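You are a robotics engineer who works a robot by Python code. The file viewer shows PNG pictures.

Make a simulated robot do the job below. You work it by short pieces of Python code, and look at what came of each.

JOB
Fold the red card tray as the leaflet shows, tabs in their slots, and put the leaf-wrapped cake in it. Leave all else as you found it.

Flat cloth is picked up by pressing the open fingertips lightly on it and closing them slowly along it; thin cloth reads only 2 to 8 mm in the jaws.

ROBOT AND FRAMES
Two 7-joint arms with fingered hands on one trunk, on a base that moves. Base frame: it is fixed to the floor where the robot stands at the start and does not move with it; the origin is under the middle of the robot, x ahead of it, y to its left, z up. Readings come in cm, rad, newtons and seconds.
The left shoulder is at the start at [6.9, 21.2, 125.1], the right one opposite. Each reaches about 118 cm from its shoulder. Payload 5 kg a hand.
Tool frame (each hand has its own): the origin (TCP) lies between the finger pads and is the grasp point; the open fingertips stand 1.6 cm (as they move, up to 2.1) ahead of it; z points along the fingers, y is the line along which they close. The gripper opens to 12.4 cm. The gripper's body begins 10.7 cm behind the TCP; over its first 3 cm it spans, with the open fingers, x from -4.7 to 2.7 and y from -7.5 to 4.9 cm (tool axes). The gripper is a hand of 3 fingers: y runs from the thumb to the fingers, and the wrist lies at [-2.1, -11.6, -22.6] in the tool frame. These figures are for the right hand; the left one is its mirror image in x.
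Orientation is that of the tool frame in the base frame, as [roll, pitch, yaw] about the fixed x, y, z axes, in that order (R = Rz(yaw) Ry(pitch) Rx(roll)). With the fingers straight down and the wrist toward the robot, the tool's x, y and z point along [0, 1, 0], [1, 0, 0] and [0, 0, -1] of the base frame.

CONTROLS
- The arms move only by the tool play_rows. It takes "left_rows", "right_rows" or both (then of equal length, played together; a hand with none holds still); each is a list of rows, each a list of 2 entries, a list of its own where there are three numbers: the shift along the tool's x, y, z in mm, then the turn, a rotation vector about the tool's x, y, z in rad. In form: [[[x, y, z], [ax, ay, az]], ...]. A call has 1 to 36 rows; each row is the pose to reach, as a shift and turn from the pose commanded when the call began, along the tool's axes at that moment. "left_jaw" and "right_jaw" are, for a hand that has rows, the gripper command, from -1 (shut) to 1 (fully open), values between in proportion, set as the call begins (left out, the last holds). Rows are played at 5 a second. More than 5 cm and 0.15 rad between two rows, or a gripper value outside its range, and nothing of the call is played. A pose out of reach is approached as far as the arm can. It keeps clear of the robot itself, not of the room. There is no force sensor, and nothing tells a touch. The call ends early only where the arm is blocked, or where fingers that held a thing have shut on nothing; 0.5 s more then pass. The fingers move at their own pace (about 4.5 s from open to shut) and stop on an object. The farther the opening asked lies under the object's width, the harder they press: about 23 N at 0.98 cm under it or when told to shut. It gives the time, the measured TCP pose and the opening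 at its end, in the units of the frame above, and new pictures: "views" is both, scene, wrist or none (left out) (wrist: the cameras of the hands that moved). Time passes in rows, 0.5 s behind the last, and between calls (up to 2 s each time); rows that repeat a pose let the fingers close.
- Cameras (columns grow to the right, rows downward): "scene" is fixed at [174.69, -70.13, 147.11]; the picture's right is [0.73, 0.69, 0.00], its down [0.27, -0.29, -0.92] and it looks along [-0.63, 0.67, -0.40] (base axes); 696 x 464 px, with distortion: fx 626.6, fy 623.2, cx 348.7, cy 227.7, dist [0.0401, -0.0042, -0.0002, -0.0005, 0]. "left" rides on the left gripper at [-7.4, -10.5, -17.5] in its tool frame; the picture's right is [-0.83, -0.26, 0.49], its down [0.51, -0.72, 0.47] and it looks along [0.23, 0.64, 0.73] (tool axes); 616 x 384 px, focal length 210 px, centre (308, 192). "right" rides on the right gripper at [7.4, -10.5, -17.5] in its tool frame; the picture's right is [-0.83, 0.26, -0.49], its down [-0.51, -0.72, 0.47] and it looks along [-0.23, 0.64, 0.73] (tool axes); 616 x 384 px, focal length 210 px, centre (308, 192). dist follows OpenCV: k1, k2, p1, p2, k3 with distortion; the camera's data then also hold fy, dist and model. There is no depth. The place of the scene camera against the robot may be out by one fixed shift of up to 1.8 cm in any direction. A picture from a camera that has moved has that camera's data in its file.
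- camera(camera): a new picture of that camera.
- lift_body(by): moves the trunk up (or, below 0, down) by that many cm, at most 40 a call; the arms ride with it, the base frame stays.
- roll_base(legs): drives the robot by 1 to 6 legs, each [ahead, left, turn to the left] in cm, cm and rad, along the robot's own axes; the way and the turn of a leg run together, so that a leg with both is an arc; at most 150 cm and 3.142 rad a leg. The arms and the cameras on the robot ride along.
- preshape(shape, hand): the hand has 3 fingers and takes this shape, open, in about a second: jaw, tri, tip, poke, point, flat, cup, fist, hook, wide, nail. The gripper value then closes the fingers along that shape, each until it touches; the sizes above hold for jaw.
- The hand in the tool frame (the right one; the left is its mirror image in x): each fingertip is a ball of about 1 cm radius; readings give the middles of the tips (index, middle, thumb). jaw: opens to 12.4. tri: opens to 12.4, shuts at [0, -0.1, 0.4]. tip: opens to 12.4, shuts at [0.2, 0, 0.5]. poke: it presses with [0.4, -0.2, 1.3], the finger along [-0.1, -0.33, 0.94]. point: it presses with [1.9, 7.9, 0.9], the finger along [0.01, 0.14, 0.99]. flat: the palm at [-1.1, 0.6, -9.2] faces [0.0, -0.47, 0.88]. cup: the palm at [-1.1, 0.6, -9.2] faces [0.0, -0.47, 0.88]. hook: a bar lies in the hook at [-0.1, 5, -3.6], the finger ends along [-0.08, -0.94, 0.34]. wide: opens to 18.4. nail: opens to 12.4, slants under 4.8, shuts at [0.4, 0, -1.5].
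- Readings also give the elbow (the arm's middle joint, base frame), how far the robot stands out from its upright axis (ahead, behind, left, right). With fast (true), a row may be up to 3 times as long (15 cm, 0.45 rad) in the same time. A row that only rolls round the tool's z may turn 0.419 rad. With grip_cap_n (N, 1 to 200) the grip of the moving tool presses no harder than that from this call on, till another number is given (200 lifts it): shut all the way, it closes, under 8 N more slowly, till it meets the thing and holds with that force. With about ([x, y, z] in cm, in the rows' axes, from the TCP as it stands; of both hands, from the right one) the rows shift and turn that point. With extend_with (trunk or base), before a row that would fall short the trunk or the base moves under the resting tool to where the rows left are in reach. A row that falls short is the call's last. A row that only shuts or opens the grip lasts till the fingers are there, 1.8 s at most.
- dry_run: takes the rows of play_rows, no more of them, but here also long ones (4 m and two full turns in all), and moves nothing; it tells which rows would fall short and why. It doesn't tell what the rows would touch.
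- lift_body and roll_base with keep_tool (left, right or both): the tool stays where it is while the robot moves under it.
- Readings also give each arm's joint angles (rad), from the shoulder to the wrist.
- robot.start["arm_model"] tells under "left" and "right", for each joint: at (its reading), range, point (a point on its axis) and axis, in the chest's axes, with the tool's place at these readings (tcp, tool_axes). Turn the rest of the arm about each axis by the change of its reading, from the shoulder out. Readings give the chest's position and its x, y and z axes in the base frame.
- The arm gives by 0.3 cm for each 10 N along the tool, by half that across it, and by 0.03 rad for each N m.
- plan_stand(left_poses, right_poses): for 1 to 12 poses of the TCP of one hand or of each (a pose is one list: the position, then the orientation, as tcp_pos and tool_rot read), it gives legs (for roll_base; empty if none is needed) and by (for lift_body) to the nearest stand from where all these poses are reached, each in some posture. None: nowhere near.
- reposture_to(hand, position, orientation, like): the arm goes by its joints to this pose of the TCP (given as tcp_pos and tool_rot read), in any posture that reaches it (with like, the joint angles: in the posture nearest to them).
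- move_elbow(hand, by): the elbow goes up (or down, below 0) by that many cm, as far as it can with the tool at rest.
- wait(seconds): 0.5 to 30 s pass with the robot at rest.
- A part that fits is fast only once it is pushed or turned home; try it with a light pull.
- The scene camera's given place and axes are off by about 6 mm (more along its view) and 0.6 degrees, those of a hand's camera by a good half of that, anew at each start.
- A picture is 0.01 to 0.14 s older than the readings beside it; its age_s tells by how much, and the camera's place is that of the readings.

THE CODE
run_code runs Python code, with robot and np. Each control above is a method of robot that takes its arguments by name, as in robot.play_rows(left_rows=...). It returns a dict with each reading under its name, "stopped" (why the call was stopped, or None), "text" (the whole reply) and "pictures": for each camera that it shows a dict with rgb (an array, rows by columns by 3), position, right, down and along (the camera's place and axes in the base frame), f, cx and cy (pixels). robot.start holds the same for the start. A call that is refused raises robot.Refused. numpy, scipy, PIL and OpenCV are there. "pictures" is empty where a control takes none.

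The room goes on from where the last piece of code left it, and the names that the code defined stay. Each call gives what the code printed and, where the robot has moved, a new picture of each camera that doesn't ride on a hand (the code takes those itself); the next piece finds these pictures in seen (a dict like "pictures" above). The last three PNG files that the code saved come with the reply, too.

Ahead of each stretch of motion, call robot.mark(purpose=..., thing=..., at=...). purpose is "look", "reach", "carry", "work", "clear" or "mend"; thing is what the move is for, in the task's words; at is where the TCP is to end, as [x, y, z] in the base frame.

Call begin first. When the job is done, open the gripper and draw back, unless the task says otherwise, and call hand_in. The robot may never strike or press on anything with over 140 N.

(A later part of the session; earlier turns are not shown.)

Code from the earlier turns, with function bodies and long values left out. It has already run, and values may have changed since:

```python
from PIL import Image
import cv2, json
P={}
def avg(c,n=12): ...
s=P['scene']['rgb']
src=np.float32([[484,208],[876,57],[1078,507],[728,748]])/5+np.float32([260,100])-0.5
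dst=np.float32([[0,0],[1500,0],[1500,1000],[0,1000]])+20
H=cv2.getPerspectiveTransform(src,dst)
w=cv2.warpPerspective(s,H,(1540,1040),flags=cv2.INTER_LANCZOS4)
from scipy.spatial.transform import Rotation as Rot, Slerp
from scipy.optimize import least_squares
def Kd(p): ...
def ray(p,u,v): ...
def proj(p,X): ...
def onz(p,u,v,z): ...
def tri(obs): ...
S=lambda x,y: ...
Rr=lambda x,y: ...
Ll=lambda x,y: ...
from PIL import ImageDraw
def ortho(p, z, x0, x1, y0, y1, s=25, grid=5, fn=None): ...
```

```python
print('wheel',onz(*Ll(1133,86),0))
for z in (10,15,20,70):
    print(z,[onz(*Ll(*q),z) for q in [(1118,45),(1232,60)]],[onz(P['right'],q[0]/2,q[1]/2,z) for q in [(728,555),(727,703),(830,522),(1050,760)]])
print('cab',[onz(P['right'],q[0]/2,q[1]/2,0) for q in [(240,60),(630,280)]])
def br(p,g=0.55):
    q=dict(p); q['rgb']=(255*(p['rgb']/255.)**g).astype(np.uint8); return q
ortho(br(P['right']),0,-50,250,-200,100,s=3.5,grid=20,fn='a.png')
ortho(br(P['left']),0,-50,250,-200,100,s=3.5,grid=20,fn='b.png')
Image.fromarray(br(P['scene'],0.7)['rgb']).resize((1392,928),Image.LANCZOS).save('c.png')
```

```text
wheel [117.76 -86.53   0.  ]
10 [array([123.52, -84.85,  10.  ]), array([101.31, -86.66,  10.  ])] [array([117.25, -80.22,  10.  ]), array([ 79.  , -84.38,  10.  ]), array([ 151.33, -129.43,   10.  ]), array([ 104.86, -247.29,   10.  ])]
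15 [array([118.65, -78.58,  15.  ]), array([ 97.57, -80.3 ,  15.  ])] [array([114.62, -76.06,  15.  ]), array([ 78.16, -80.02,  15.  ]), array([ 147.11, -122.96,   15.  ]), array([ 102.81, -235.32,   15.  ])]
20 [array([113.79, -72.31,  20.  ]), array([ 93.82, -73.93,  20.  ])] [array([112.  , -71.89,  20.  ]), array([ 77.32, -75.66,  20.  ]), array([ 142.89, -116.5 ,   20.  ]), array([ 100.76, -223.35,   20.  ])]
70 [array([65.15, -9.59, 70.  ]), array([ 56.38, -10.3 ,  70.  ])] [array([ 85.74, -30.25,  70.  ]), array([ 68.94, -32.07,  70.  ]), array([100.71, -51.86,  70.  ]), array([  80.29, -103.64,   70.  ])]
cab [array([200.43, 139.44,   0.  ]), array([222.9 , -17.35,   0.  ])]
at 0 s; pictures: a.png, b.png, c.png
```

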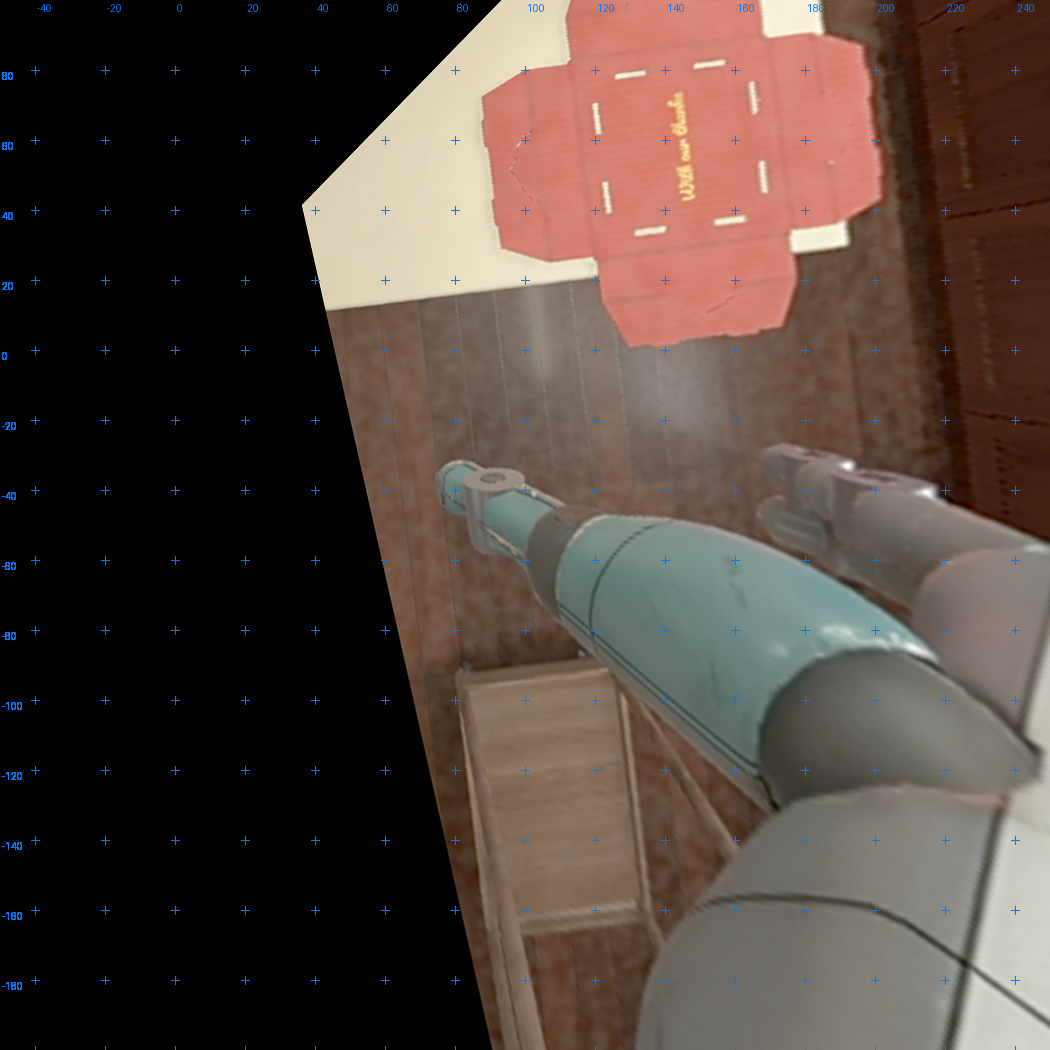

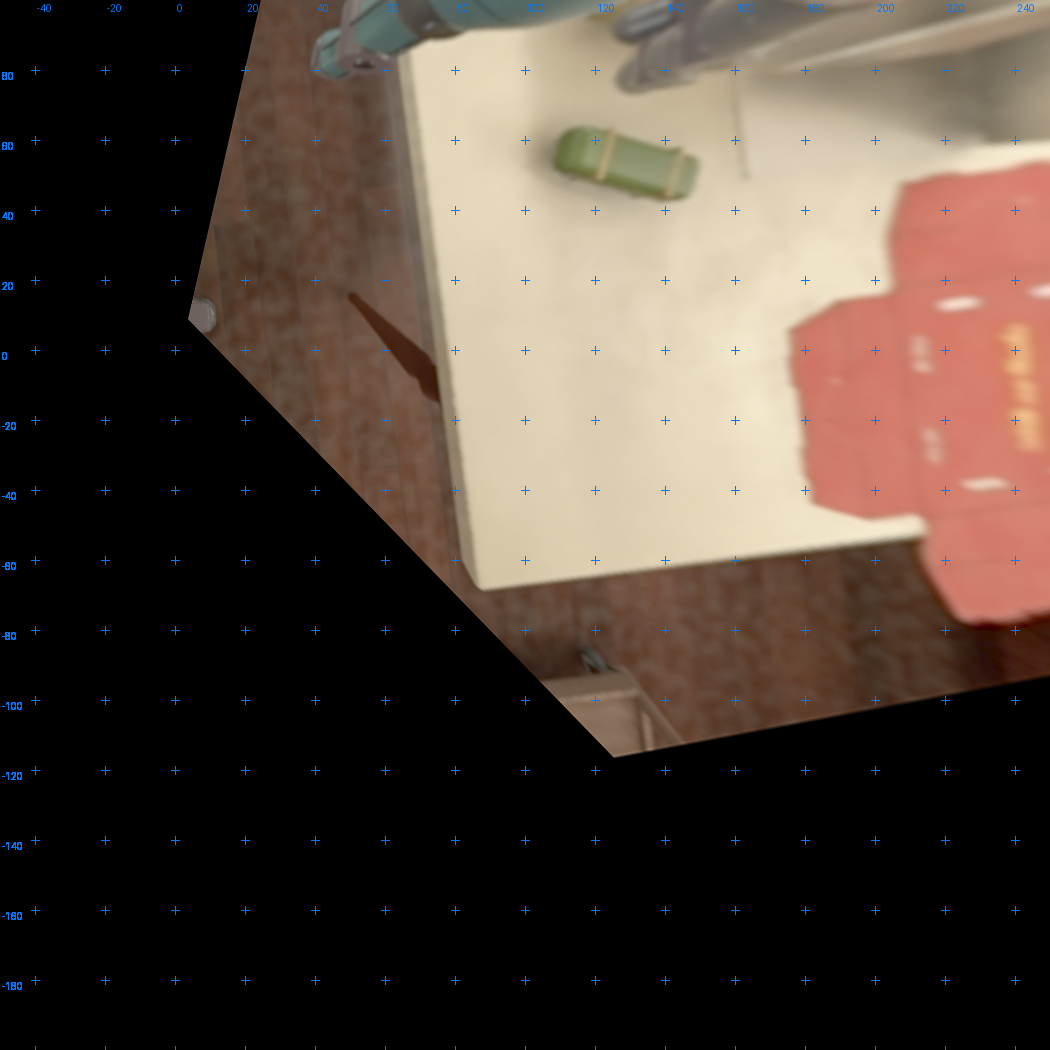

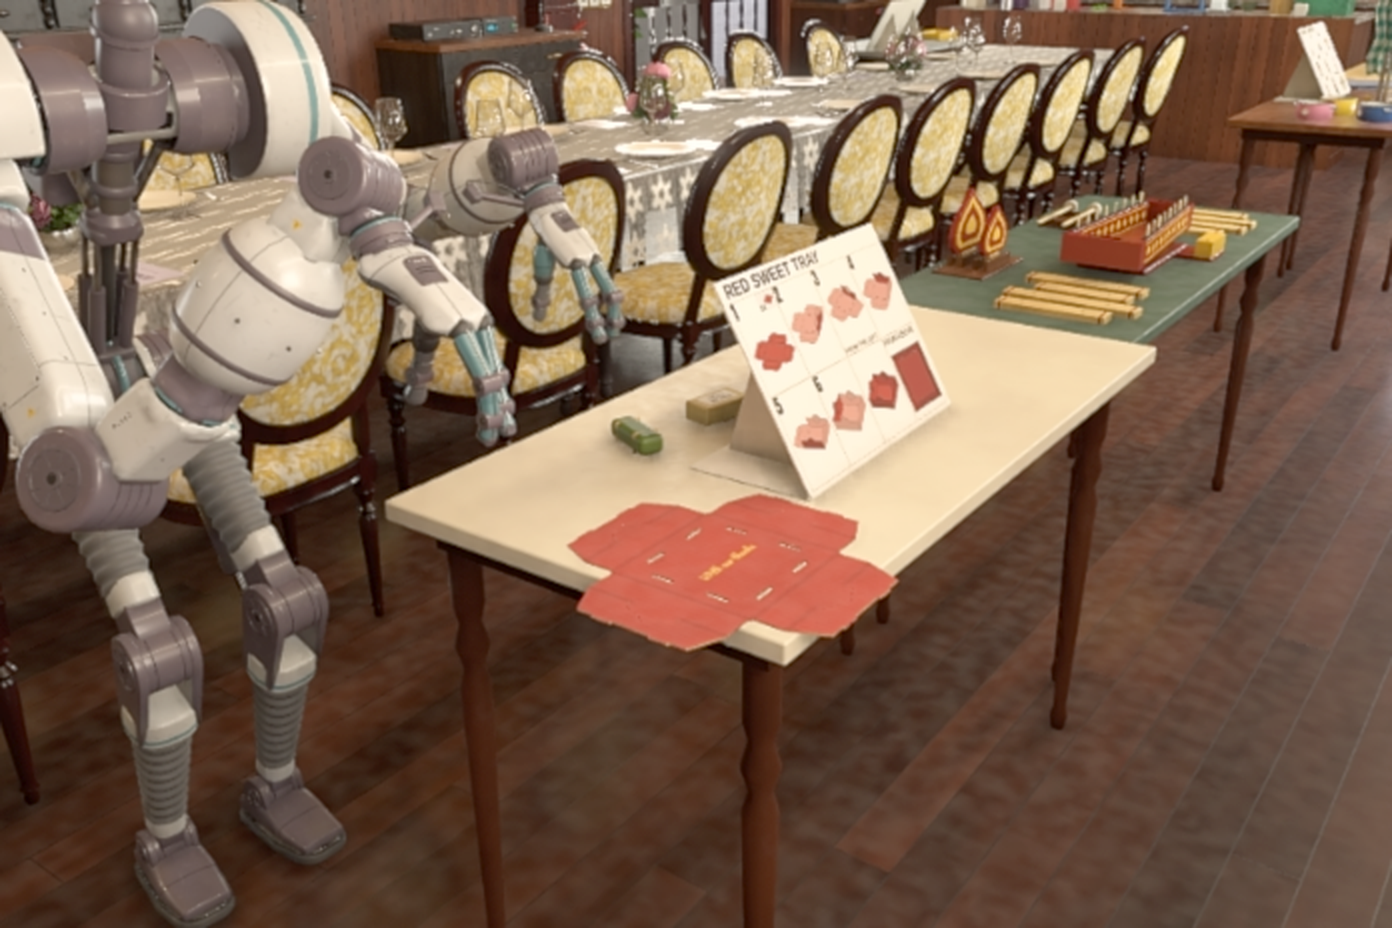

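```python
AM=robot.start['arm_model']
def fk(h,q):
    m=AM[h]; R=np.eye(3); t=np.zeros(3); pts=[]; axs=[]
    for i in range(7):
        p=np.array(m['point'][i]); a=np.array(m['axis'][i]); a=a/np.linalg.norm(a)
        pts.append(R@p+t); axs.append(R@a)
        Ri=Rot.from_rotvec(a*(q[i]-m['at'][i])).as_matrix()
        t=t+R@(p-Ri@p); R=R@Ri
    return R@np.array(m['tcp'])+t, R@np.array(m['tool_axes']).T, np.array(pts), np.array(axs)
CH_R=np.array(robot.start['chest axes']).T; CH_p=np.array([4.74,-0.05,125.94])
Rz=lambda a:Rot.from_euler('z',a,degrees=True).as_matrix()
def ik(h,p,R,base,q0):
    Rb=Rz(base[2]); Rc=Rb@CH_R; pc=Rb@CH_p+np.array([base[0],base[1],0])
    pl=Rc.T@(p-pc); Rl=Rc.T@R; rg=np.array(AM[h]['range']); mid=rg.mean(1); hw=(rg[:,1]-rg[:,0])/2
    def f(q):
        a,B,_,_=fk(h,q)
        return np.r_[a-pl,30*Rot.from_matrix(B@Rl.T).as_rotvec(),0.3*((q-mid)/hw)**4,0.1*(q-q0)]
    s=least_squares(f,np.clip(q0,rg[:,0]+1e-3,rg[:,1]-1e-3),bounds=(rg[:,0],rg[:,1]))
    pts=fk(h,s.x)[2]@Rc.T+pc
    return s.x,np.linalg.norm(s.fun[:6]),np.min(hw-abs(s.x-mid)),pts
TA=7.3; O=np.array([88.7,25.3,78.0]); RT=Rz(TA)
W=lambda a,b,c=0:O+RT@np.array([a,b,c],float)
Tb=lambda X:(np.asarray(X)-O)@RT
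def ori(az,pitch=0,roll=0):
    # az: direction of tool y (table frame); pitch>0: fingers lean toward tool y
    R0=np.array([[0,1,0],[1,0,0],[0,0,-1.]]).T
    return Rz(TA+az)@R0@Rot.from_euler('x',-pitch,degrees=True).as_matrix()@Rot.from_euler('y',roll,degrees=True).as_matrix()
print(ori(90,60))
for st in [(-58,-48,35),(-66,-35,20),(-45,-58,50),(-55,-45,20)]:
    b=W(st[0],st[1]); base=(b[0],b[1],st[2]+TA); print('stand',st,np.array(base))
    q=np.array(AM['right']['at'])
    for p,R in [(W(0,-20,10),ori(90,30)),(W(0,-21,-6),ori(90,60)),(W(0,-15,5),ori(90,45)),(W(0,-9,5),ori(90,20)),(W(0,-9,2),ori(90,0)),(W(0,-9,2),ori(90,-15))]:
        q,e,m,pts=ik('right',p,R,base,q); print(' R',q,round(e,2),round(m,2),Tb(pts[3]))
    q=np.array(AM['left']['at'])
    for p,R in [(W(0,3,1.5),ori(0)),(W(0,0,1.5),ori(45)),(W(-3,0,1.5),ori(90)),(W(-3,0,1.5),ori(135)),(W(0,-3,1.5),ori(180)),(W(-31,22,2),ori(65))]:
        q,e,m,pts=ik('left',p,R,base,q); print(' L',q,round(e,2),round(m,2),Tb(pts[3]))
# finger profile
Rr0=Rot.from_euler('xyz',robot.start['right_tool_rot']).as_matrix(); p0=np.array(robot.start['right_tcp_pos'])
def planeview(p,o,ex,ey,x0,x1,y0,y1,s=30,grid=2,fn=None):
    xs=np.arange(x0,x1,1/s); ys=np.arange(y1,y0,-1/s); X,Y=np.meshgrid(xs,ys)
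    uv=proj(p,o+X[...,None]*ex+Y[...,None]*ey).astype(np.float32)
    im=Image.fromarray(cv2.remap(p['rgb'],uv[...,0],uv[...,1],cv2.INTER_CUBIC)); d=ImageDraw.Draw(im)
    for x in np.arange(np.ceil(x0/grid)*grid,x1,grid):
        d.text(((x-x0)*s+2,2),'%g'%x,fill=(0,255,255))
        for y in np.arange(np.ceil(y0/grid)*grid,y1,grid):
            a,b=(x-x0)*s,(y1-y)*s; d.line([a-3,b,a+3,b],fill=(0,255,255)); d.line([a,b-3,a,b+3],fill=(0,255,255)); d.text((2,b),'%g'%y,fill=(0,255,255))
    if fn: im.save(fn)
    return im
planeview(br(P['scene'],.7),p0-1.6*Rr0[:,0],Rr0[:,1],-Rr0[:,2],-20,14,-4,30,fn='a.png')
print('leaflet top',Tb(tri([S(484,208),Ll(467,28)])[0]),'bottom',Tb(onz(*S(728,748),78)))
```

```text
[[-0.99 -0.06 -0.11]
 [-0.13  0.5   0.86]
 [ 0.    0.87 -0.5 ]]
stand (-58, -48, 35) [ 37.27 -29.68  42.3 ]
 R [ 0.57  0.39 -0.08  2.09  1.14 -1.14 -0.61] 0.0 0.43 [-23.21 -71.39   3.37]
 R [ 0.38  0.12  0.13  1.62  1.84 -1.09 -1.65] 0.0 0.52 [-36.98 -66.68  -0.52]
 R [ 0.5   0.26 -0.08  1.91  1.37 -0.92 -1.  ] 0.0 0.61 [-28.96 -68.4    0.98]
 R [ 0.78  0.33 -0.37  1.89  0.9  -1.14 -0.45] 0.0 0.63 [-17.59 -63.28   4.93]
 R [ 1.04  0.45 -0.69  1.79  0.85 -1.29 -0.18] 0.0 0.72 [ -8.08 -61.72  11.68]
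 R [ 1.35  0.5  -1.06  1.68  0.99 -1.36  0.01] 0.0 0.65 [ -0.3  -58.21  21.06]
 L [ 0.95  0.31 -0.41  1.7   0.59 -1.37 -0.12] 0.0 0.64 [-52.3   -1.92   8.07]
 L [ 0.92  0.22 -0.55  1.8   0.01 -1.59  0.72] 0.0 0.42 [-50.29  -6.18   6.3 ]
 L [ 0.83 -0.14 -0.33  1.71 -0.66 -1.85  1.04] 0.0 0.15 [-43.52 -21.69   4.36]
 L [ 0.94 -0.4  -0.06  1.44 -1.06 -2.01  1.55] 1.47 0.0 [-34.59 -28.87   9.81]
 L [ 1.89 -0.4   2.57  0.39 -2.79 -1.85  2.77] 7.07 0.0 [-19.07 -15.57  37.85]
 L [ 2.25 -0.39  2.38  2.08 -0.48 -0.78 -1.8 ] 0.01 0.01 [-19.03 -14.42  54.37]
stand (-66, -35, 20) [ 27.68 -17.8   27.3 ]
 R [ 0.74  0.37 -0.13  1.87  1.35 -1.3  -0.84] 0.0 0.65 [-31.72 -62.95   5.1 ]
 R [ 0.59  0.19  0.04  1.38  1.89 -1.3  -1.66] 0.0 0.59 [-40.27 -57.79   0.98]
 R [ 0.68  0.31 -0.18  1.7   1.6  -1.08 -1.15] 0.0 0.71 [-35.02 -61.3    3.26]
 R [ 0.93  0.38 -0.5   1.73  1.18 -1.14 -0.67] 0.0 0.78 [-24.96 -59.83   8.5 ]
 R [ 1.17  0.44 -0.83  1.66  1.07 -1.25 -0.41] 0.0 0.76 [-17.39 -59.21  15.13]
 R [ 1.43  0.45 -1.16  1.58  1.13 -1.32 -0.24] 0.0 0.69 [-11.05 -56.5   23.37]
 L [ 0.87  0.34 -0.36  1.8   0.43 -1.4   0.11] 0.0 0.6 [-52.2    8.2    6.63]
 L [ 0.83  0.1  -0.39  1.82 -0.23 -1.68  0.75] 0.0 0.33 [-48.93  -2.46   3.9 ]
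 L [ 0.82 -0.22 -0.22  1.7  -0.82 -1.91  1.13] 0.0 0.1 [-44.71 -16.55   4.77]
 L [ 0.94 -0.4   0.05  1.46 -1.09 -2.01  1.69] 4.34 0.0 [-38.59 -22.28   9.61]
 L [ 2.02 -0.4   2.57  0.71 -2.63 -1.71  2.82] 5.53 0.0 [-19.22 -13.47  43.82]
 L [ 2.28 -0.4   2.48  2.29 -0.25 -0.76 -1.82] 0.01 0.0 [-19.9  -13.47  55.71]
stand (-45, -58, 50) [ 51.43 -37.95  57.3 ]
 R [ 0.48  0.75 -0.36  2.32  0.67 -0.75  0.1 ] 0.0 0.2 [  2.57 -83.85  11.42]
 R [ 0.34  0.75 -0.61  1.83  0.43  0.41  0.1 ] 0.0 0.68 [ -1.48 -87.7   10.65]
 R [ 0.49  0.75 -0.54  2.12  0.45 -0.25  0.2 ] 0.0 0.4 [  2.17 -83.39  10.9 ]
 R [ 0.86  0.65 -0.7   2.07  0.58 -0.89  0.23] 0.0 0.45 [  7.63 -70.26  11.65]
 R [ 1.09  0.61 -0.9   1.95  0.71 -1.2   0.29] 0.0 0.57 [ 11.55 -62.94  15.67]
 R [ 1.38  0.6  -1.17  1.82  0.92 -1.34  0.39] 0.0 0.67 [ 15.79 -56.34  23.2 ]
 L [ 0.99  0.31 -0.47  1.65  0.75 -1.37 -0.33] 0.0 0.63 [-50.08 -10.9    9.1 ]
 L [ 0.94  0.29 -0.63  1.83  0.18 -1.5   0.59] 0.0 0.51 [-50.22 -13.3    7.39]
 L [ 0.81 -0.06 -0.42  1.79 -0.5  -1.8   0.92] 0.0 0.21 [-41.08 -27.29   3.45]
 L [ 0.88 -0.35 -0.2   1.53 -0.97 -2.01  1.39] 0.01 0.0 [-29.78 -33.85   7.93]
 L [ 0.96 -0.4  -0.07  1.29 -0.86 -2.01  2.17] 11.33 0.0 [-26.75 -32.82  10.39]
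 L [ 0.68  0.74 -0.19  1.89  0.44 -1.36  0.61] 0.0 0.62 [-74.05 -10.32  12.95]
stand (-55, -45, 20) [ 39.86 -26.32  27.3 ]
 R [ 0.7   0.34 -0.38  2.05  1.14 -1.13 -0.61] 0.0 0.46 [-23.1  -71.71   3.72]
 R [ 0.44  0.12 -0.14  1.58  1.84 -1.08 -1.65] 0.0 0.53 [-36.93 -66.78  -0.51]
 R [ 0.6   0.24 -0.36  1.87  1.38 -0.91 -1.  ] 0.0 0.64 [-28.73 -68.75   1.24]
 R [ 0.9   0.25 -0.66  1.85  0.92 -1.1  -0.44] 0.0 0.66 [-16.81 -64.2    6.01]
 R [ 1.17  0.3  -0.97  1.74  0.89 -1.25 -0.17] 0.0 0.7 [ -7.51 -62.32  13.3 ]
 R [ 1.46  0.28 -1.28  1.63  1.03 -1.32  0.01] 0.0 0.68 [ -0.48 -58.38  22.73]
 L [ 0.68  0.57 -0.2   1.96  0.63 -1.35  0.05] 0.0 0.56 [-53.     5.22   8.32]
 L [ 0.66  0.28 -0.21  2.04 -0.08 -1.67  0.65] 0.0 0.34 [-48.4   -6.94   2.48]
 L [ 0.67 -0.16 -0.03  1.97 -0.8  -1.85  0.91] 0.0 0.16 [-40.79 -25.37   1.65]
 L [ 0.86 -0.4   0.22  1.72 -1.22 -2.01  1.4 ] 0.17 0.0 [-30.52 -32.75   7.67]
 L [ 1.1  -0.4   0.52  1.34 -1.14 -2.01  2.18] 11.88 0.0 [-22.8  -28.95  13.03]
 L [ 0.03  0.61  0.45  2.26  0.28 -1.51  0.81] 0.0 0.25 [-77.94  -0.4   10.77]
leaflet top [-15.89  19.62  26.41] bottom [-1.27 21.23  0.  ]
at 0 s; pictures: a.png
```

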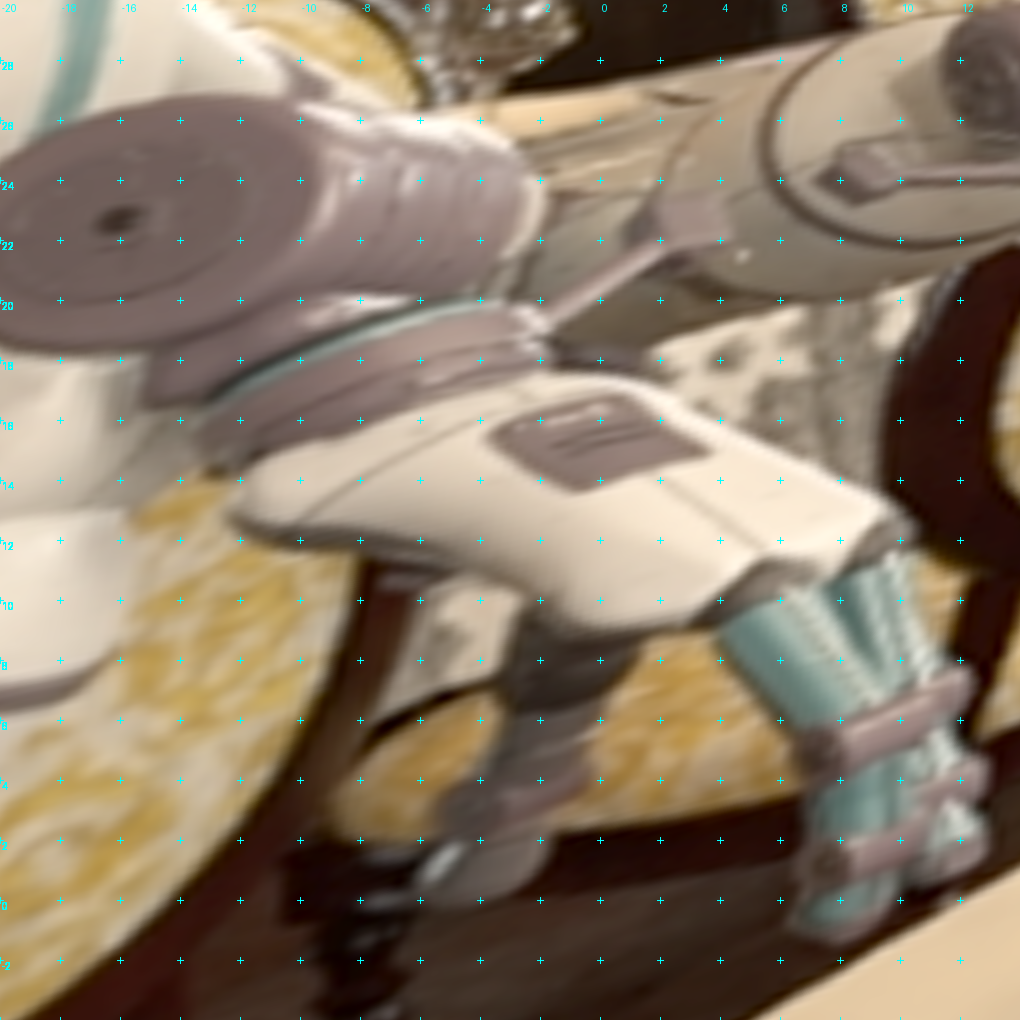

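```python
def show(r):
    print('stopped',r['stopped'],'t',r['t'])
    for h in ['left','right']:
        print(h,'T',Tb(r[h+'_tcp_pos']),'rot',r[h+'_tool_rot'],'w',r[h+'_gripper_width'],'tips',r[h+'_fingertips'],'\n   q',r[h+'_joint angles'],'elbowT',Tb(r[h+'_elbow']))
    print(r['robot x, y, heading'],r['chest position'],r['stands out'])
robot.mark(purpose='reach',thing='red card tray',at=W(0,3,1.5).tolist())
r=robot.lift_body(by=9); show(r)
b=W(-56,-50); th=np.radians(47.3); d=b[:2]-np.array(r['robot x, y, heading'][:2])
v=Rz(-np.degrees(th)/2)[:2,:2]@d/(np.sin(th/2)/(th/2)); print(v)
r=robot.roll_base(legs=[[float(v[0]),float(v[1]),float(th)]]); show(r); print(r['chest axes'])
def shots(cs=('left','right','scene'),n=4):
    return {c:avg(c,n if c!='scene' else 1) for c in cs}
def big(p,fn,s=2): Image.fromarray(p['rgb']).resize((p['rgb'].shape[1]*s,p['rgb'].shape[0]*s),Image.LANCZOS).save(fn)
P1=shots(); big(P1['left'],'a.png'); big(P1['right'],'b.png')
```

```text
stopped None t 1.6
left T [-47.97  28.04  22.68] rot [-3.138, 0.002, 1.571] w 12.36 tips [[-0.85, 7.12, 0.42], [1.52, 7.07, 0.55], [-0.04, -7.14, 0.16]] 
   q [-0.38, 0.744, 0.73, 2.445, 0.937, -1.381, 0.211] elbowT [-98.56  42.95  28.14]
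right T [-20.08 -21.42  30.21] rot [-3.134, 0.001, 1.57] w 12.38 tips [[0.97, 7.02, 0.47], [-1.59, 7.13, 0.48], [-0.02, -7.15, 0.21]] 
   q [0.894, -0.017, -0.436, 1.857, -0.007, -1.883, 0.433] elbowT [-59.36 -36.84  21.59]
[0.29, 0.02, -0.001] [0.87, 0.03, 135.67] [81.1, 26.0, 64.4, 28.4]
[ 23.99 -45.81]
stopped None t 6.4
left T [-57.35   9.7   22.72] rot [-3.14, 0.003, 2.385] w 12.36 tips [[-0.85, 7.12, 0.42], [1.52, 7.07, 0.55], [-0.04, -7.14, 0.16]] 
   q [-0.379, 0.744, 0.728, 2.447, 0.935, -1.379, 0.211] elbowT [-102.5   -16.81   28.15]
right T [-2.27 -3.92 30.55] rot [-3.138, 0.001, 2.386] w 12.38 tips [[0.97, 7.02, 0.47], [-1.59, 7.13, 0.48], [-0.02, -7.15, 0.21]] 
   q [0.897, -0.017, -0.438, 1.857, -0.007, -1.883, 0.435] elbowT [-17.78 -42.87  21.31]
[39.35, -31.82, 0.817] [39.37, -31.45, 135.62] [81.1, 26.0, 64.5, 28.3]
[[0.6683, 0.7072, -0.2307], [-0.7269, 0.6867, -0.0006], [0.1581, 0.1681, 0.973]]
at 6 s; pictures: scene, a.png, b.png
```

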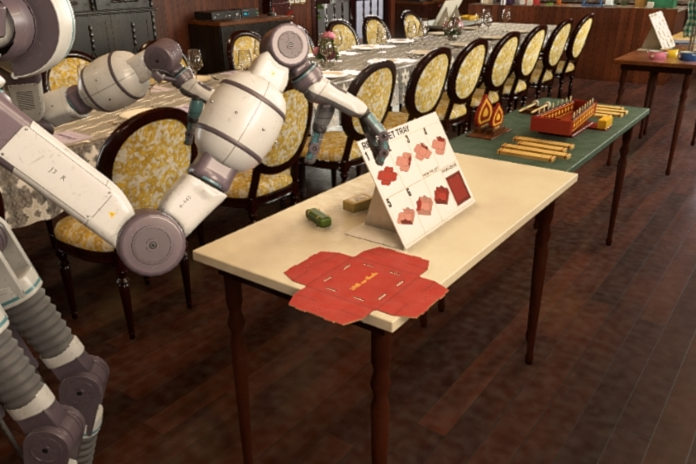

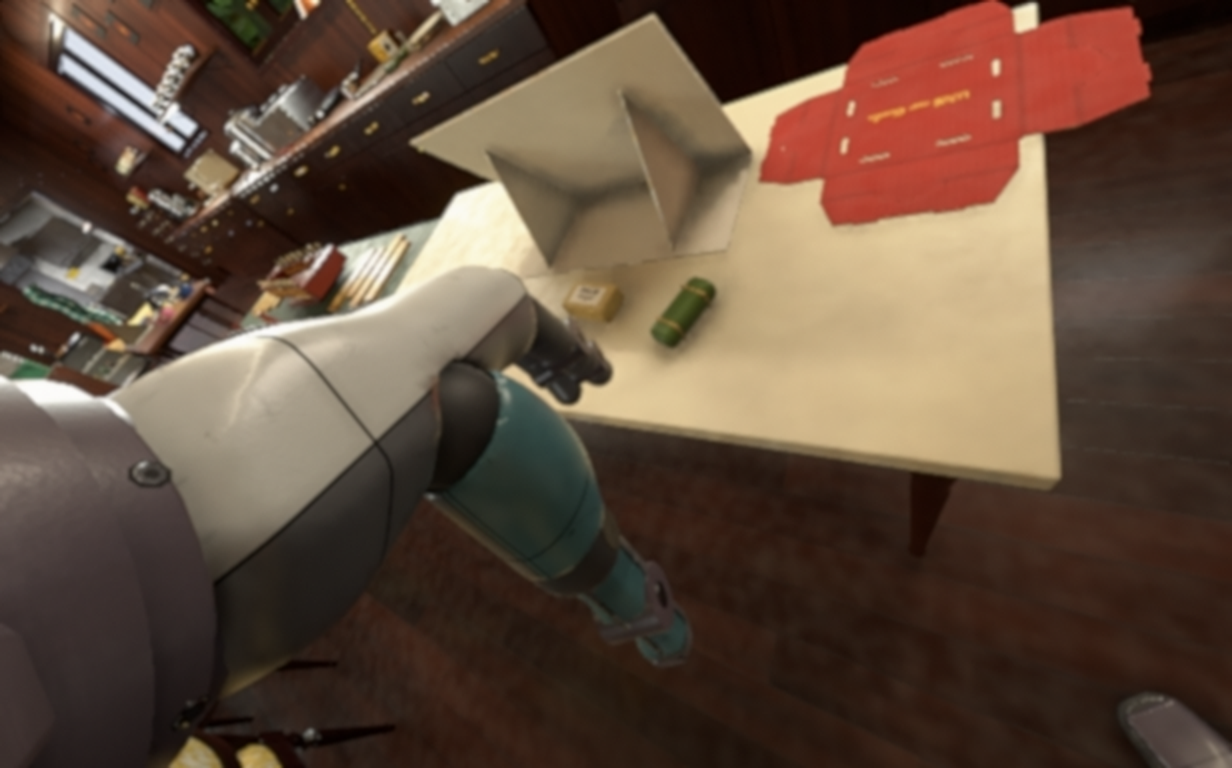

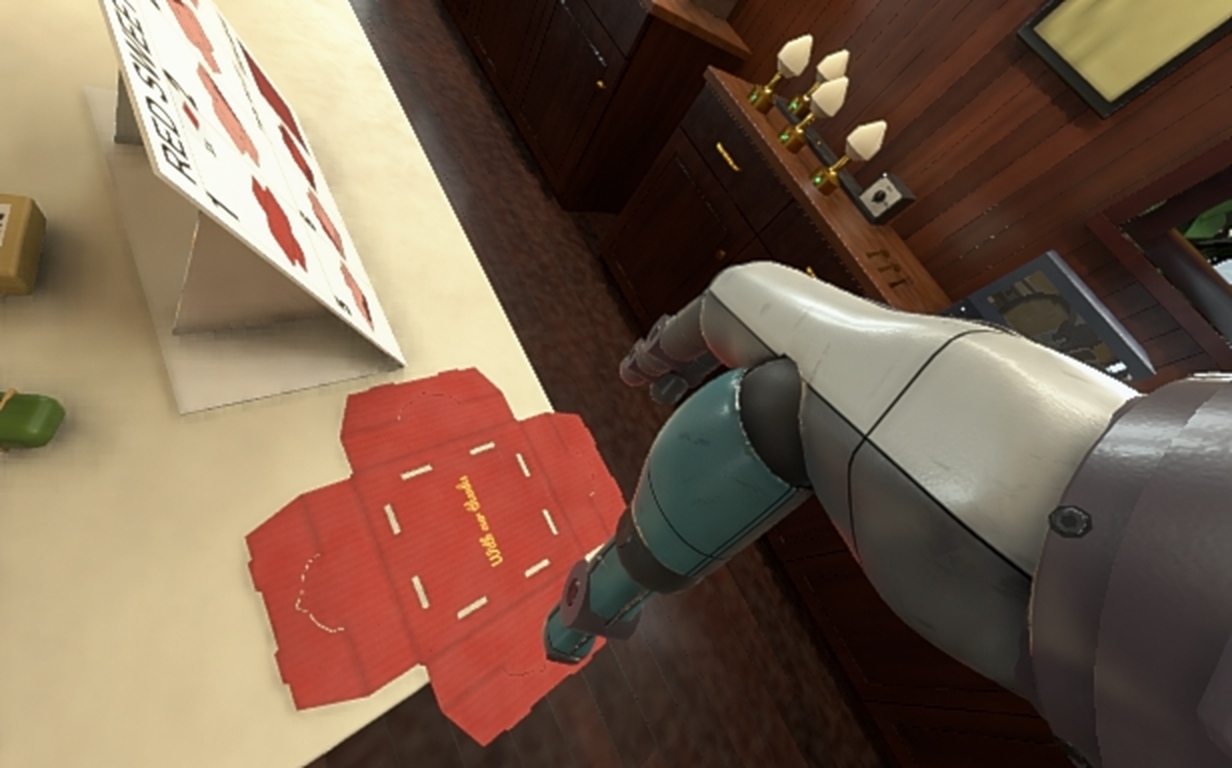

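```python
from scipy.interpolate import PchipInterpolator, CubicSpline
last=r
def meas(h,r=None):
    r=r or last; return np.array(r[h+'_tcp_pos'],float),Rot.from_euler('xyz',r[h+'_tool_rot']).as_matrix()
CMD={h:meas(h) for h in ['left','right']}
def path(h,wps,n=None,step=3.0,astep=0.1,ease=True,start=None):
    ps=[start or CMD[h]]+list(wps)
    Pp=np.array([p for p,R in ps]); Rs=Rot.from_matrix([R for p,R in ps])
    d=np.maximum(np.linalg.norm(np.diff(Pp,axis=0),axis=1)/step,(Rs[:-1].inv()*Rs[1:]).magnitude()/astep)+1e-6
    s=np.r_[0,np.cumsum(d)]
    if n is None: n=max(1,int(np.ceil(s[-1]*(1.15 if ease else 1))))
    t=np.arange(1,n+1)/n
    if ease: t=0.55*t+0.45*(3*t**2-2*t**3)
    t=np.clip(t*s[-1],0,s[-1])
    return list(zip(PchipInterpolator(s,Pp)(t),Slerp(s,Rs)(t).as_matrix()))
def rows(h,poses):
    p0,R0=CMD[h]
    return [[(10*R0.T@(p-p0)).tolist(),Rot.from_matrix(R0.T@R).as_rotvec().tolist()] for p,R in poses]
jw=lambda w:float(np.clip(w/6.2-1,-1,1))
def play(L=None,R=None,lw=None,rw=None,dry=False,quiet=False,**k):
    global last
    n=max(len(L or []),len(R or []))
    if L: L=list(L)+[L[-1]]*(n-len(L))
    if R: R=list(R)+[R[-1]]*(n-len(R))
    a=dict(k)
    if L: a['left_rows']=rows('left',L)
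    if R: a['right_rows']=rows('right',R)
    if dry: 
        r=robot.dry_run(**a); print(r['text']); return r
    if lw is not None: a['left_jaw']=jw(lw)
    if rw is not None: a['right_jaw']=jw(rw)
    r=robot.play_rows(**a); last=r
    for h,Q in (('left',L),('right',R)):
        if Q: CMD[h]=Q[-1] if not r['stopped'] else meas(h)
    if not quiet or r['stopped']:
        print('stopped',r['stopped'],'t',r['t'])
        for h in ['left','right']:
            p,Rm=meas(h)
            print(h,'T',Tb(p),'err',(p-CMD[h][0])@RT,'aerr',np.round(Rot.from_matrix(Rm@CMD[h][1].T).as_rotvec()@RT*57.3,1),'w',r[h+'_gripper_width'],'elb',Tb(r[h+'_elbow']),'q',r[h+'_joint angles'],'\n   tips',r[h+'_fingertips'],'T',tips(h).round(2).tolist())
        if r['stopped']: print(r['text'])
    return r
def tips(h,r=None):
    r=r or last; p,R=meas(h,r); return Tb(p+np.array(r[h+'_fingertips'])@R.T)
def fpose(e1,e2,w,pitch,op):
    R=ori(90,pitch); return W(e1,e2,w)-R@np.array([-0.35,op/2+1,0.5]),R
Rp=path('right',[(W(0,-22,15),ori(75,28)),fpose(0,-21.5,0.5,55,8)],n=22)
Lp=path('left',[(W(-25,5,17),ori(15)),(W(0,3.5,5),ori(0))],n=22)
play(Lp,Rp,dry=True)
```

```text
every row is in reach
left fingertips at the last pose, as now bent (base frame): [[95.4, 28.7, 82.6], [95.1, 31.2, 82.5], [81.1, 27.8, 82.8]]
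right fingertips at the last pose, as now bent (base frame): [[90.0, 4.8, 80.2], [92.5, 5.3, 80.3], [92.0, -3.4, 68.6]]
at 6 s; pictures: scene
```

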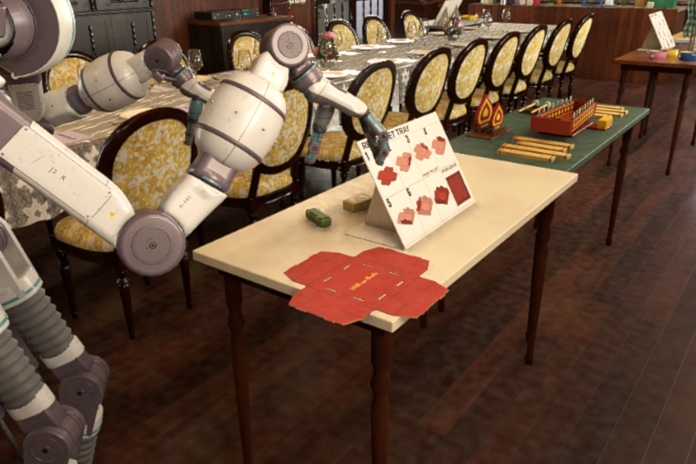

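```python
robot.mark(purpose='reach',thing='red card tray',at=Lp[-1][0].tolist())
play(Lp,Rp,lw=9.0,rw=8.0)
P2=shots(); big(P2['left'],'a.png'); big(P2['right'],'b.png')
```

```text
stopped None t 11.4
left T [-0.04  3.43  5.06] err [-0.04 -0.07  0.06] aerr [ 0.1  0.3 -0.2] w 9.29 elb [-54.89  -2.8   21.68] q [0.857, 0.347, -0.63, 1.433, 0.716, -1.14, -0.166] 
   tips [[-0.84, 5.43, 0.54], [1.44, 5.49, 0.47], [0.12, -5.52, 0.4]] T [[5.38, 2.58, 4.49], [5.45, 4.86, 4.57], [-5.57, 3.57, 4.69]]
right T [ -0.37 -24.84  -3.42] err [-0.02 -0.07 -0.11] aerr [ 0.1 -0.1  0.2] w 8.16 elb [-30.44 -77.94  11.95] q [0.159, 0.361, -0.094, 1.473, 2.154, -0.86, -1.871] 
   tips [[0.85, 4.9, 0.58], [-1.51, 4.98, 0.52], [0.03, -5.08, 0.44]] T [[-1.24, -21.57, 0.27], [1.12, -21.56, 0.37], [-0.38, -27.39, -7.84]]
at 11 s; pictures: scene, a.png, b.png
```

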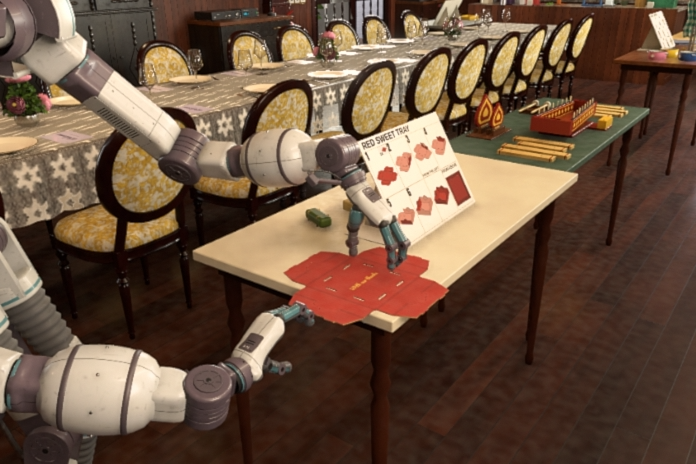

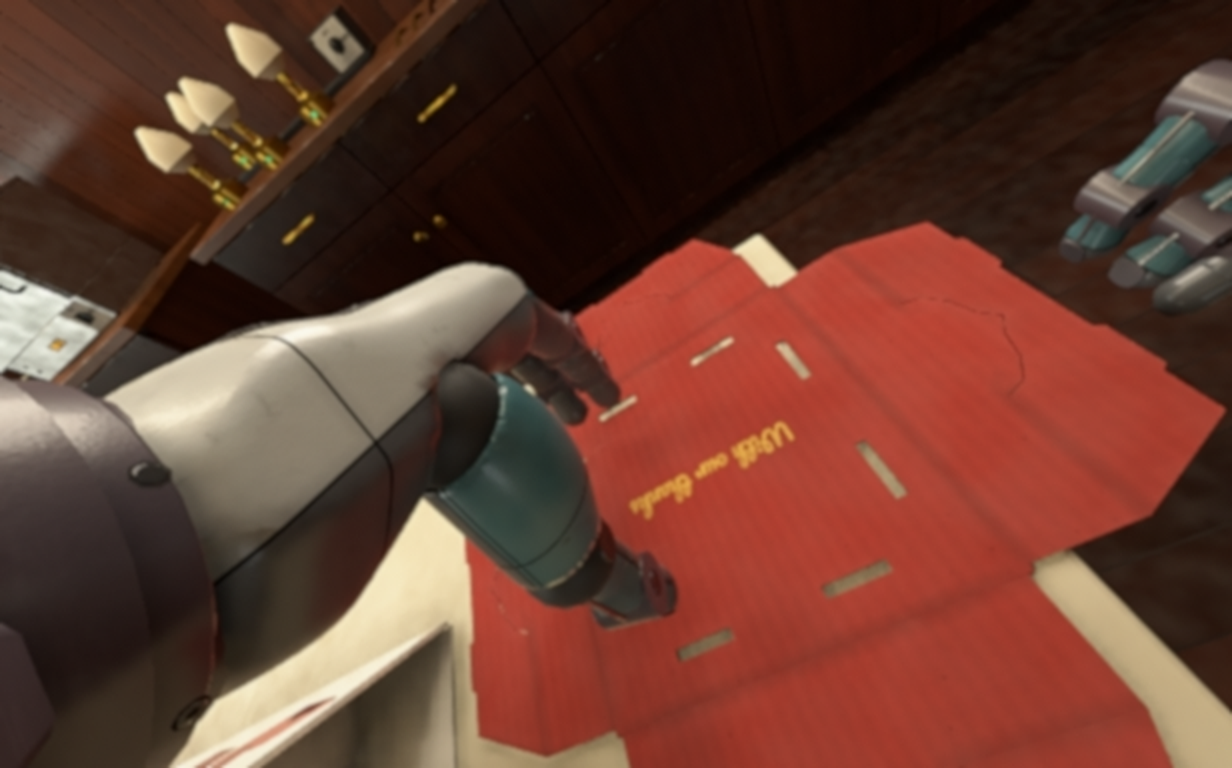

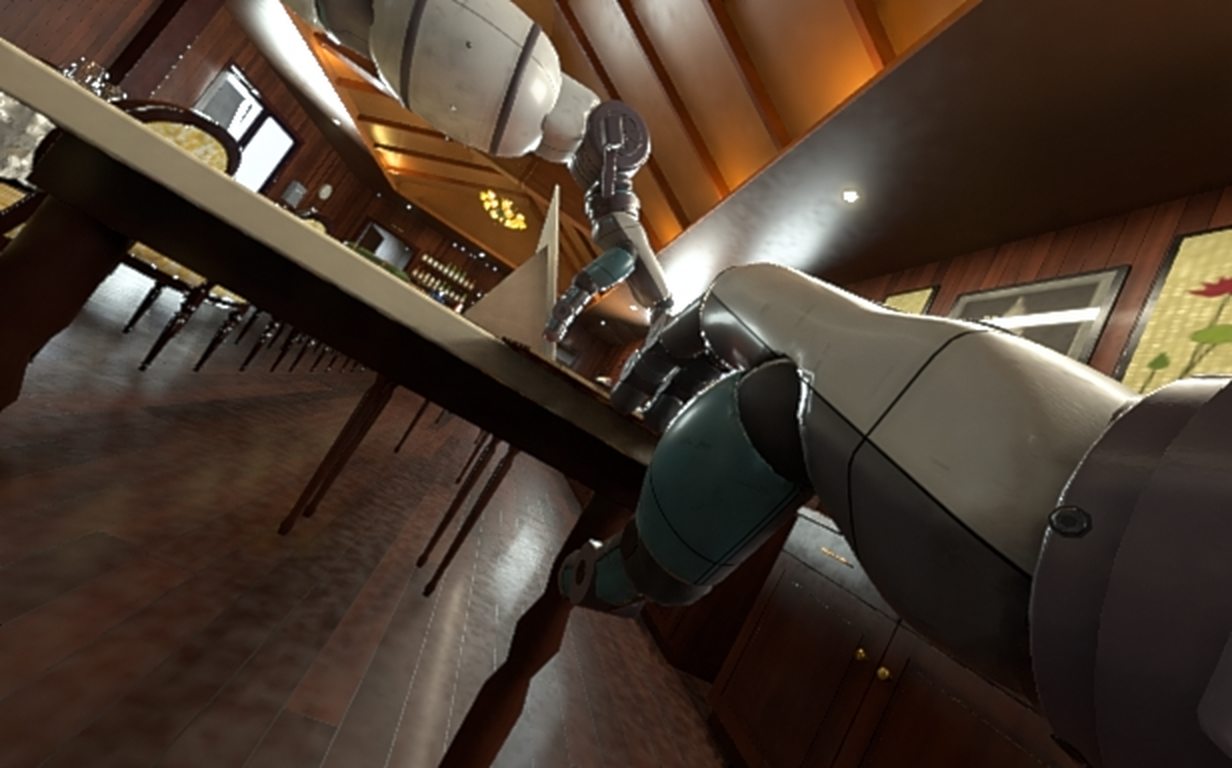

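```python
r2=last
SL=np.array([(-3.8,-7.55),(3.8,-7.55),(7.55,-3.8),(7.55,3.8),(3.8,7.55),(-3.8,7.55),(-7.55,3.8),(-7.55,-3.8)])
def slots(p,C=(0,0,0),z=0,ids=range(8),tol=1.3):
    im=p['rgb'].astype(float); out={}
    for i in ids:
        c=np.array(C[:2])+Rz(C[2])[:2,:2]@SL[i]
        hx,hy=(2.3,tol) if abs(SL[i][1])>7 else (tol,2.3)
        q=proj(p,[W(*(c+Rz(C[2])[:2,:2]@np.array([a*hx,b*hy])),z) for a,b in[(-1,-1),(1,-1),(1,1),(-1,1)]])
        m=np.zeros(im.shape[:2],np.uint8); cv2.fillPoly(m,[q.round().astype(np.int32)],1); v,u=np.nonzero(m)
        if len(u)<5: continue
        g=im[v,u,1]; g=g-np.median(g); w=np.clip(g-0.2*g.max(),0,None)
        out[i]=np.array([u@w,v@w])/w.sum()
    return out
views=[('scene',P['scene'],slots(P['scene'],(-.3,.7,0))),('right',P['right'],slots(P['right'])),('left',P['left'],slots(P['left'],ids=[0,1,4,5,6,7])),
('right',P1['right'],slots(P1['right'])),('left',P1['left'],slots(P1['left'])),('left',P2['left'],slots(P2['left'],ids=[0,1,2,6,7]))]
h2=lambda x,y:np.array([x/2-.5,y/2-.5])
views[0][2].update(lt=np.array(S(484,208)[1:]),lb=np.array(S(426,671)[1:]),lt2=np.array(S(874,57)[1:]))
views[2][2].update(lt=h2(467,28),lb=h2(641,281))
views[3][2].update(lt=h2(160,173),lb=h2(181,415))
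views[4][2].update(lt=h2(654,13),lb=h2(728,251),lt2=h2(411,143))
def corr(p,x):
    B=np.array([p['right'],p['down'],p['along']]).T; B2=B@Rot.from_rotvec(x[3:6]).as_matrix()
    q=dict(p); q['position']=np.array(p['position'])+B@x[:3]; q['right'],q['down'],q['along']=B2.T; return q
ci={'scene':0,'left':1,'right':2}; ex=['lt','lb','lt2']
X0=[tri([(p,*o[k]) for c,p,o in views if k in o])[0] for k in ex]
def res(x,pr=False):
    out=[]
    for c,p,o in views:
        q=corr(p,x[6*ci[c]:6*ci[c]+6]); e=[]
        for k,uv in o.items():
            if k in ex: X=x[24+3*ex.index(k):][:3]
            else:
                s=np.sign(SL[k])*np.where(abs(SL[k])>7,x[22],x[23]); X=W(*(x[18:20]+Rz(x[21])[:2,:2]@s),x[20])
            e+=list(proj(q,X)-uv) if k not in ex else list((proj(q,X)-uv)/2.5)
        if pr: print(c,np.array(e))
        out+=list(np.array(e)/0.3)
    sg=np.r_[[1.0]*3,[.008]*3,([.25]*3+[.005]*3)*2]
    return np.r_[out,x[:18]/sg]
s=least_squares(res,np.r_[np.zeros(22),7.55,3.8,np.ravel(X0)]); x=s.x; res(x,True)
sd=np.sqrt(np.diag(np.linalg.inv(s.jac.T@s.jac)))
print(x[:18].reshape(3,6)*[1,1,1,57,57,57]); print(x[18:24],sd[18:24])
CAL={c:x[6*i:6*i+6].copy() for c,i in ci.items()}
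def top(p,z=0,rng=(-22,22,-22,22),s=28,fn=None,grid=2): return planeview(p,W(0,0,z),RT[:,0],RT[:,1],*rng,s=s,grid=grid,fn=fn)
top(corr(P2['left'],CAL['left']),x[20]+.07,(-14,16,-22,8),s=45,grid=1,fn='a.png');top(corr(P1['right'],CAL['right']),x[20]+.07,fn='b.png')
Image.fromarray(br(P2['right'])['rgb']).crop((230,130,370,230)).resize((1400,1000),Image.BICUBIC).save('c.png')
```

```text
scene [-0.55 -0.08 -0.22 -0.   -0.19  0.15 -0.28 -0.13  0.9   0.1   0.1  -0.09 -0.11 -0.08  0.49 -0.03 -0.    0.48 -0.36  0.    0.01 -0.06]
right [ 0.09 -0.02  0.09 -0.08 -0.   -0.05 -0.08  0.17 -0.11  0.02  0.09 -0.09 -0.17  0.25  0.43  0.32]
left [-0.02  0.11 -0.01  0.05  0.12 -0.08 -0.23 -0.22 -0.55  0.21 -0.09 -0.17 -0.12 -0.16  0.07  0.08]
right [-0.04 -0.15  0.13 -0.25  0.01  0.14 -0.24 -0.23  0.12 -0.02 -0.09  0.08 -0.32 -0.24  0.    0.28 -0.02 -0.22  0.14 -0.13]
left [-0.11  0.1  -0.05  0.1   0.25 -0.15 -0.11  0.1   0.35 -0.06  0.37 -0.08 -0.11 -0.09  0.01 -0.1   0.32  0.17 -0.11 -0.06  0.04  0.03]
left [-0.65 -1.44  0.89  0.63  0.32  0.76 -0.48  0.59  0.17 -0.11]
[[-1.39 -0.02 -0.07 -0.07  0.41  0.65]
 [-0.36 -0.12  0.01  0.    0.28 -0.05]
 [-0.07  0.06  0.22  0.01 -0.12 -0.19]]
[-0.23 -0.09  0.    0.48  7.46  3.8 ] [0.06 0.07 0.19 0.09 0.02 0.01]
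at 11 s; pictures: a.png, b.png, c.png
```

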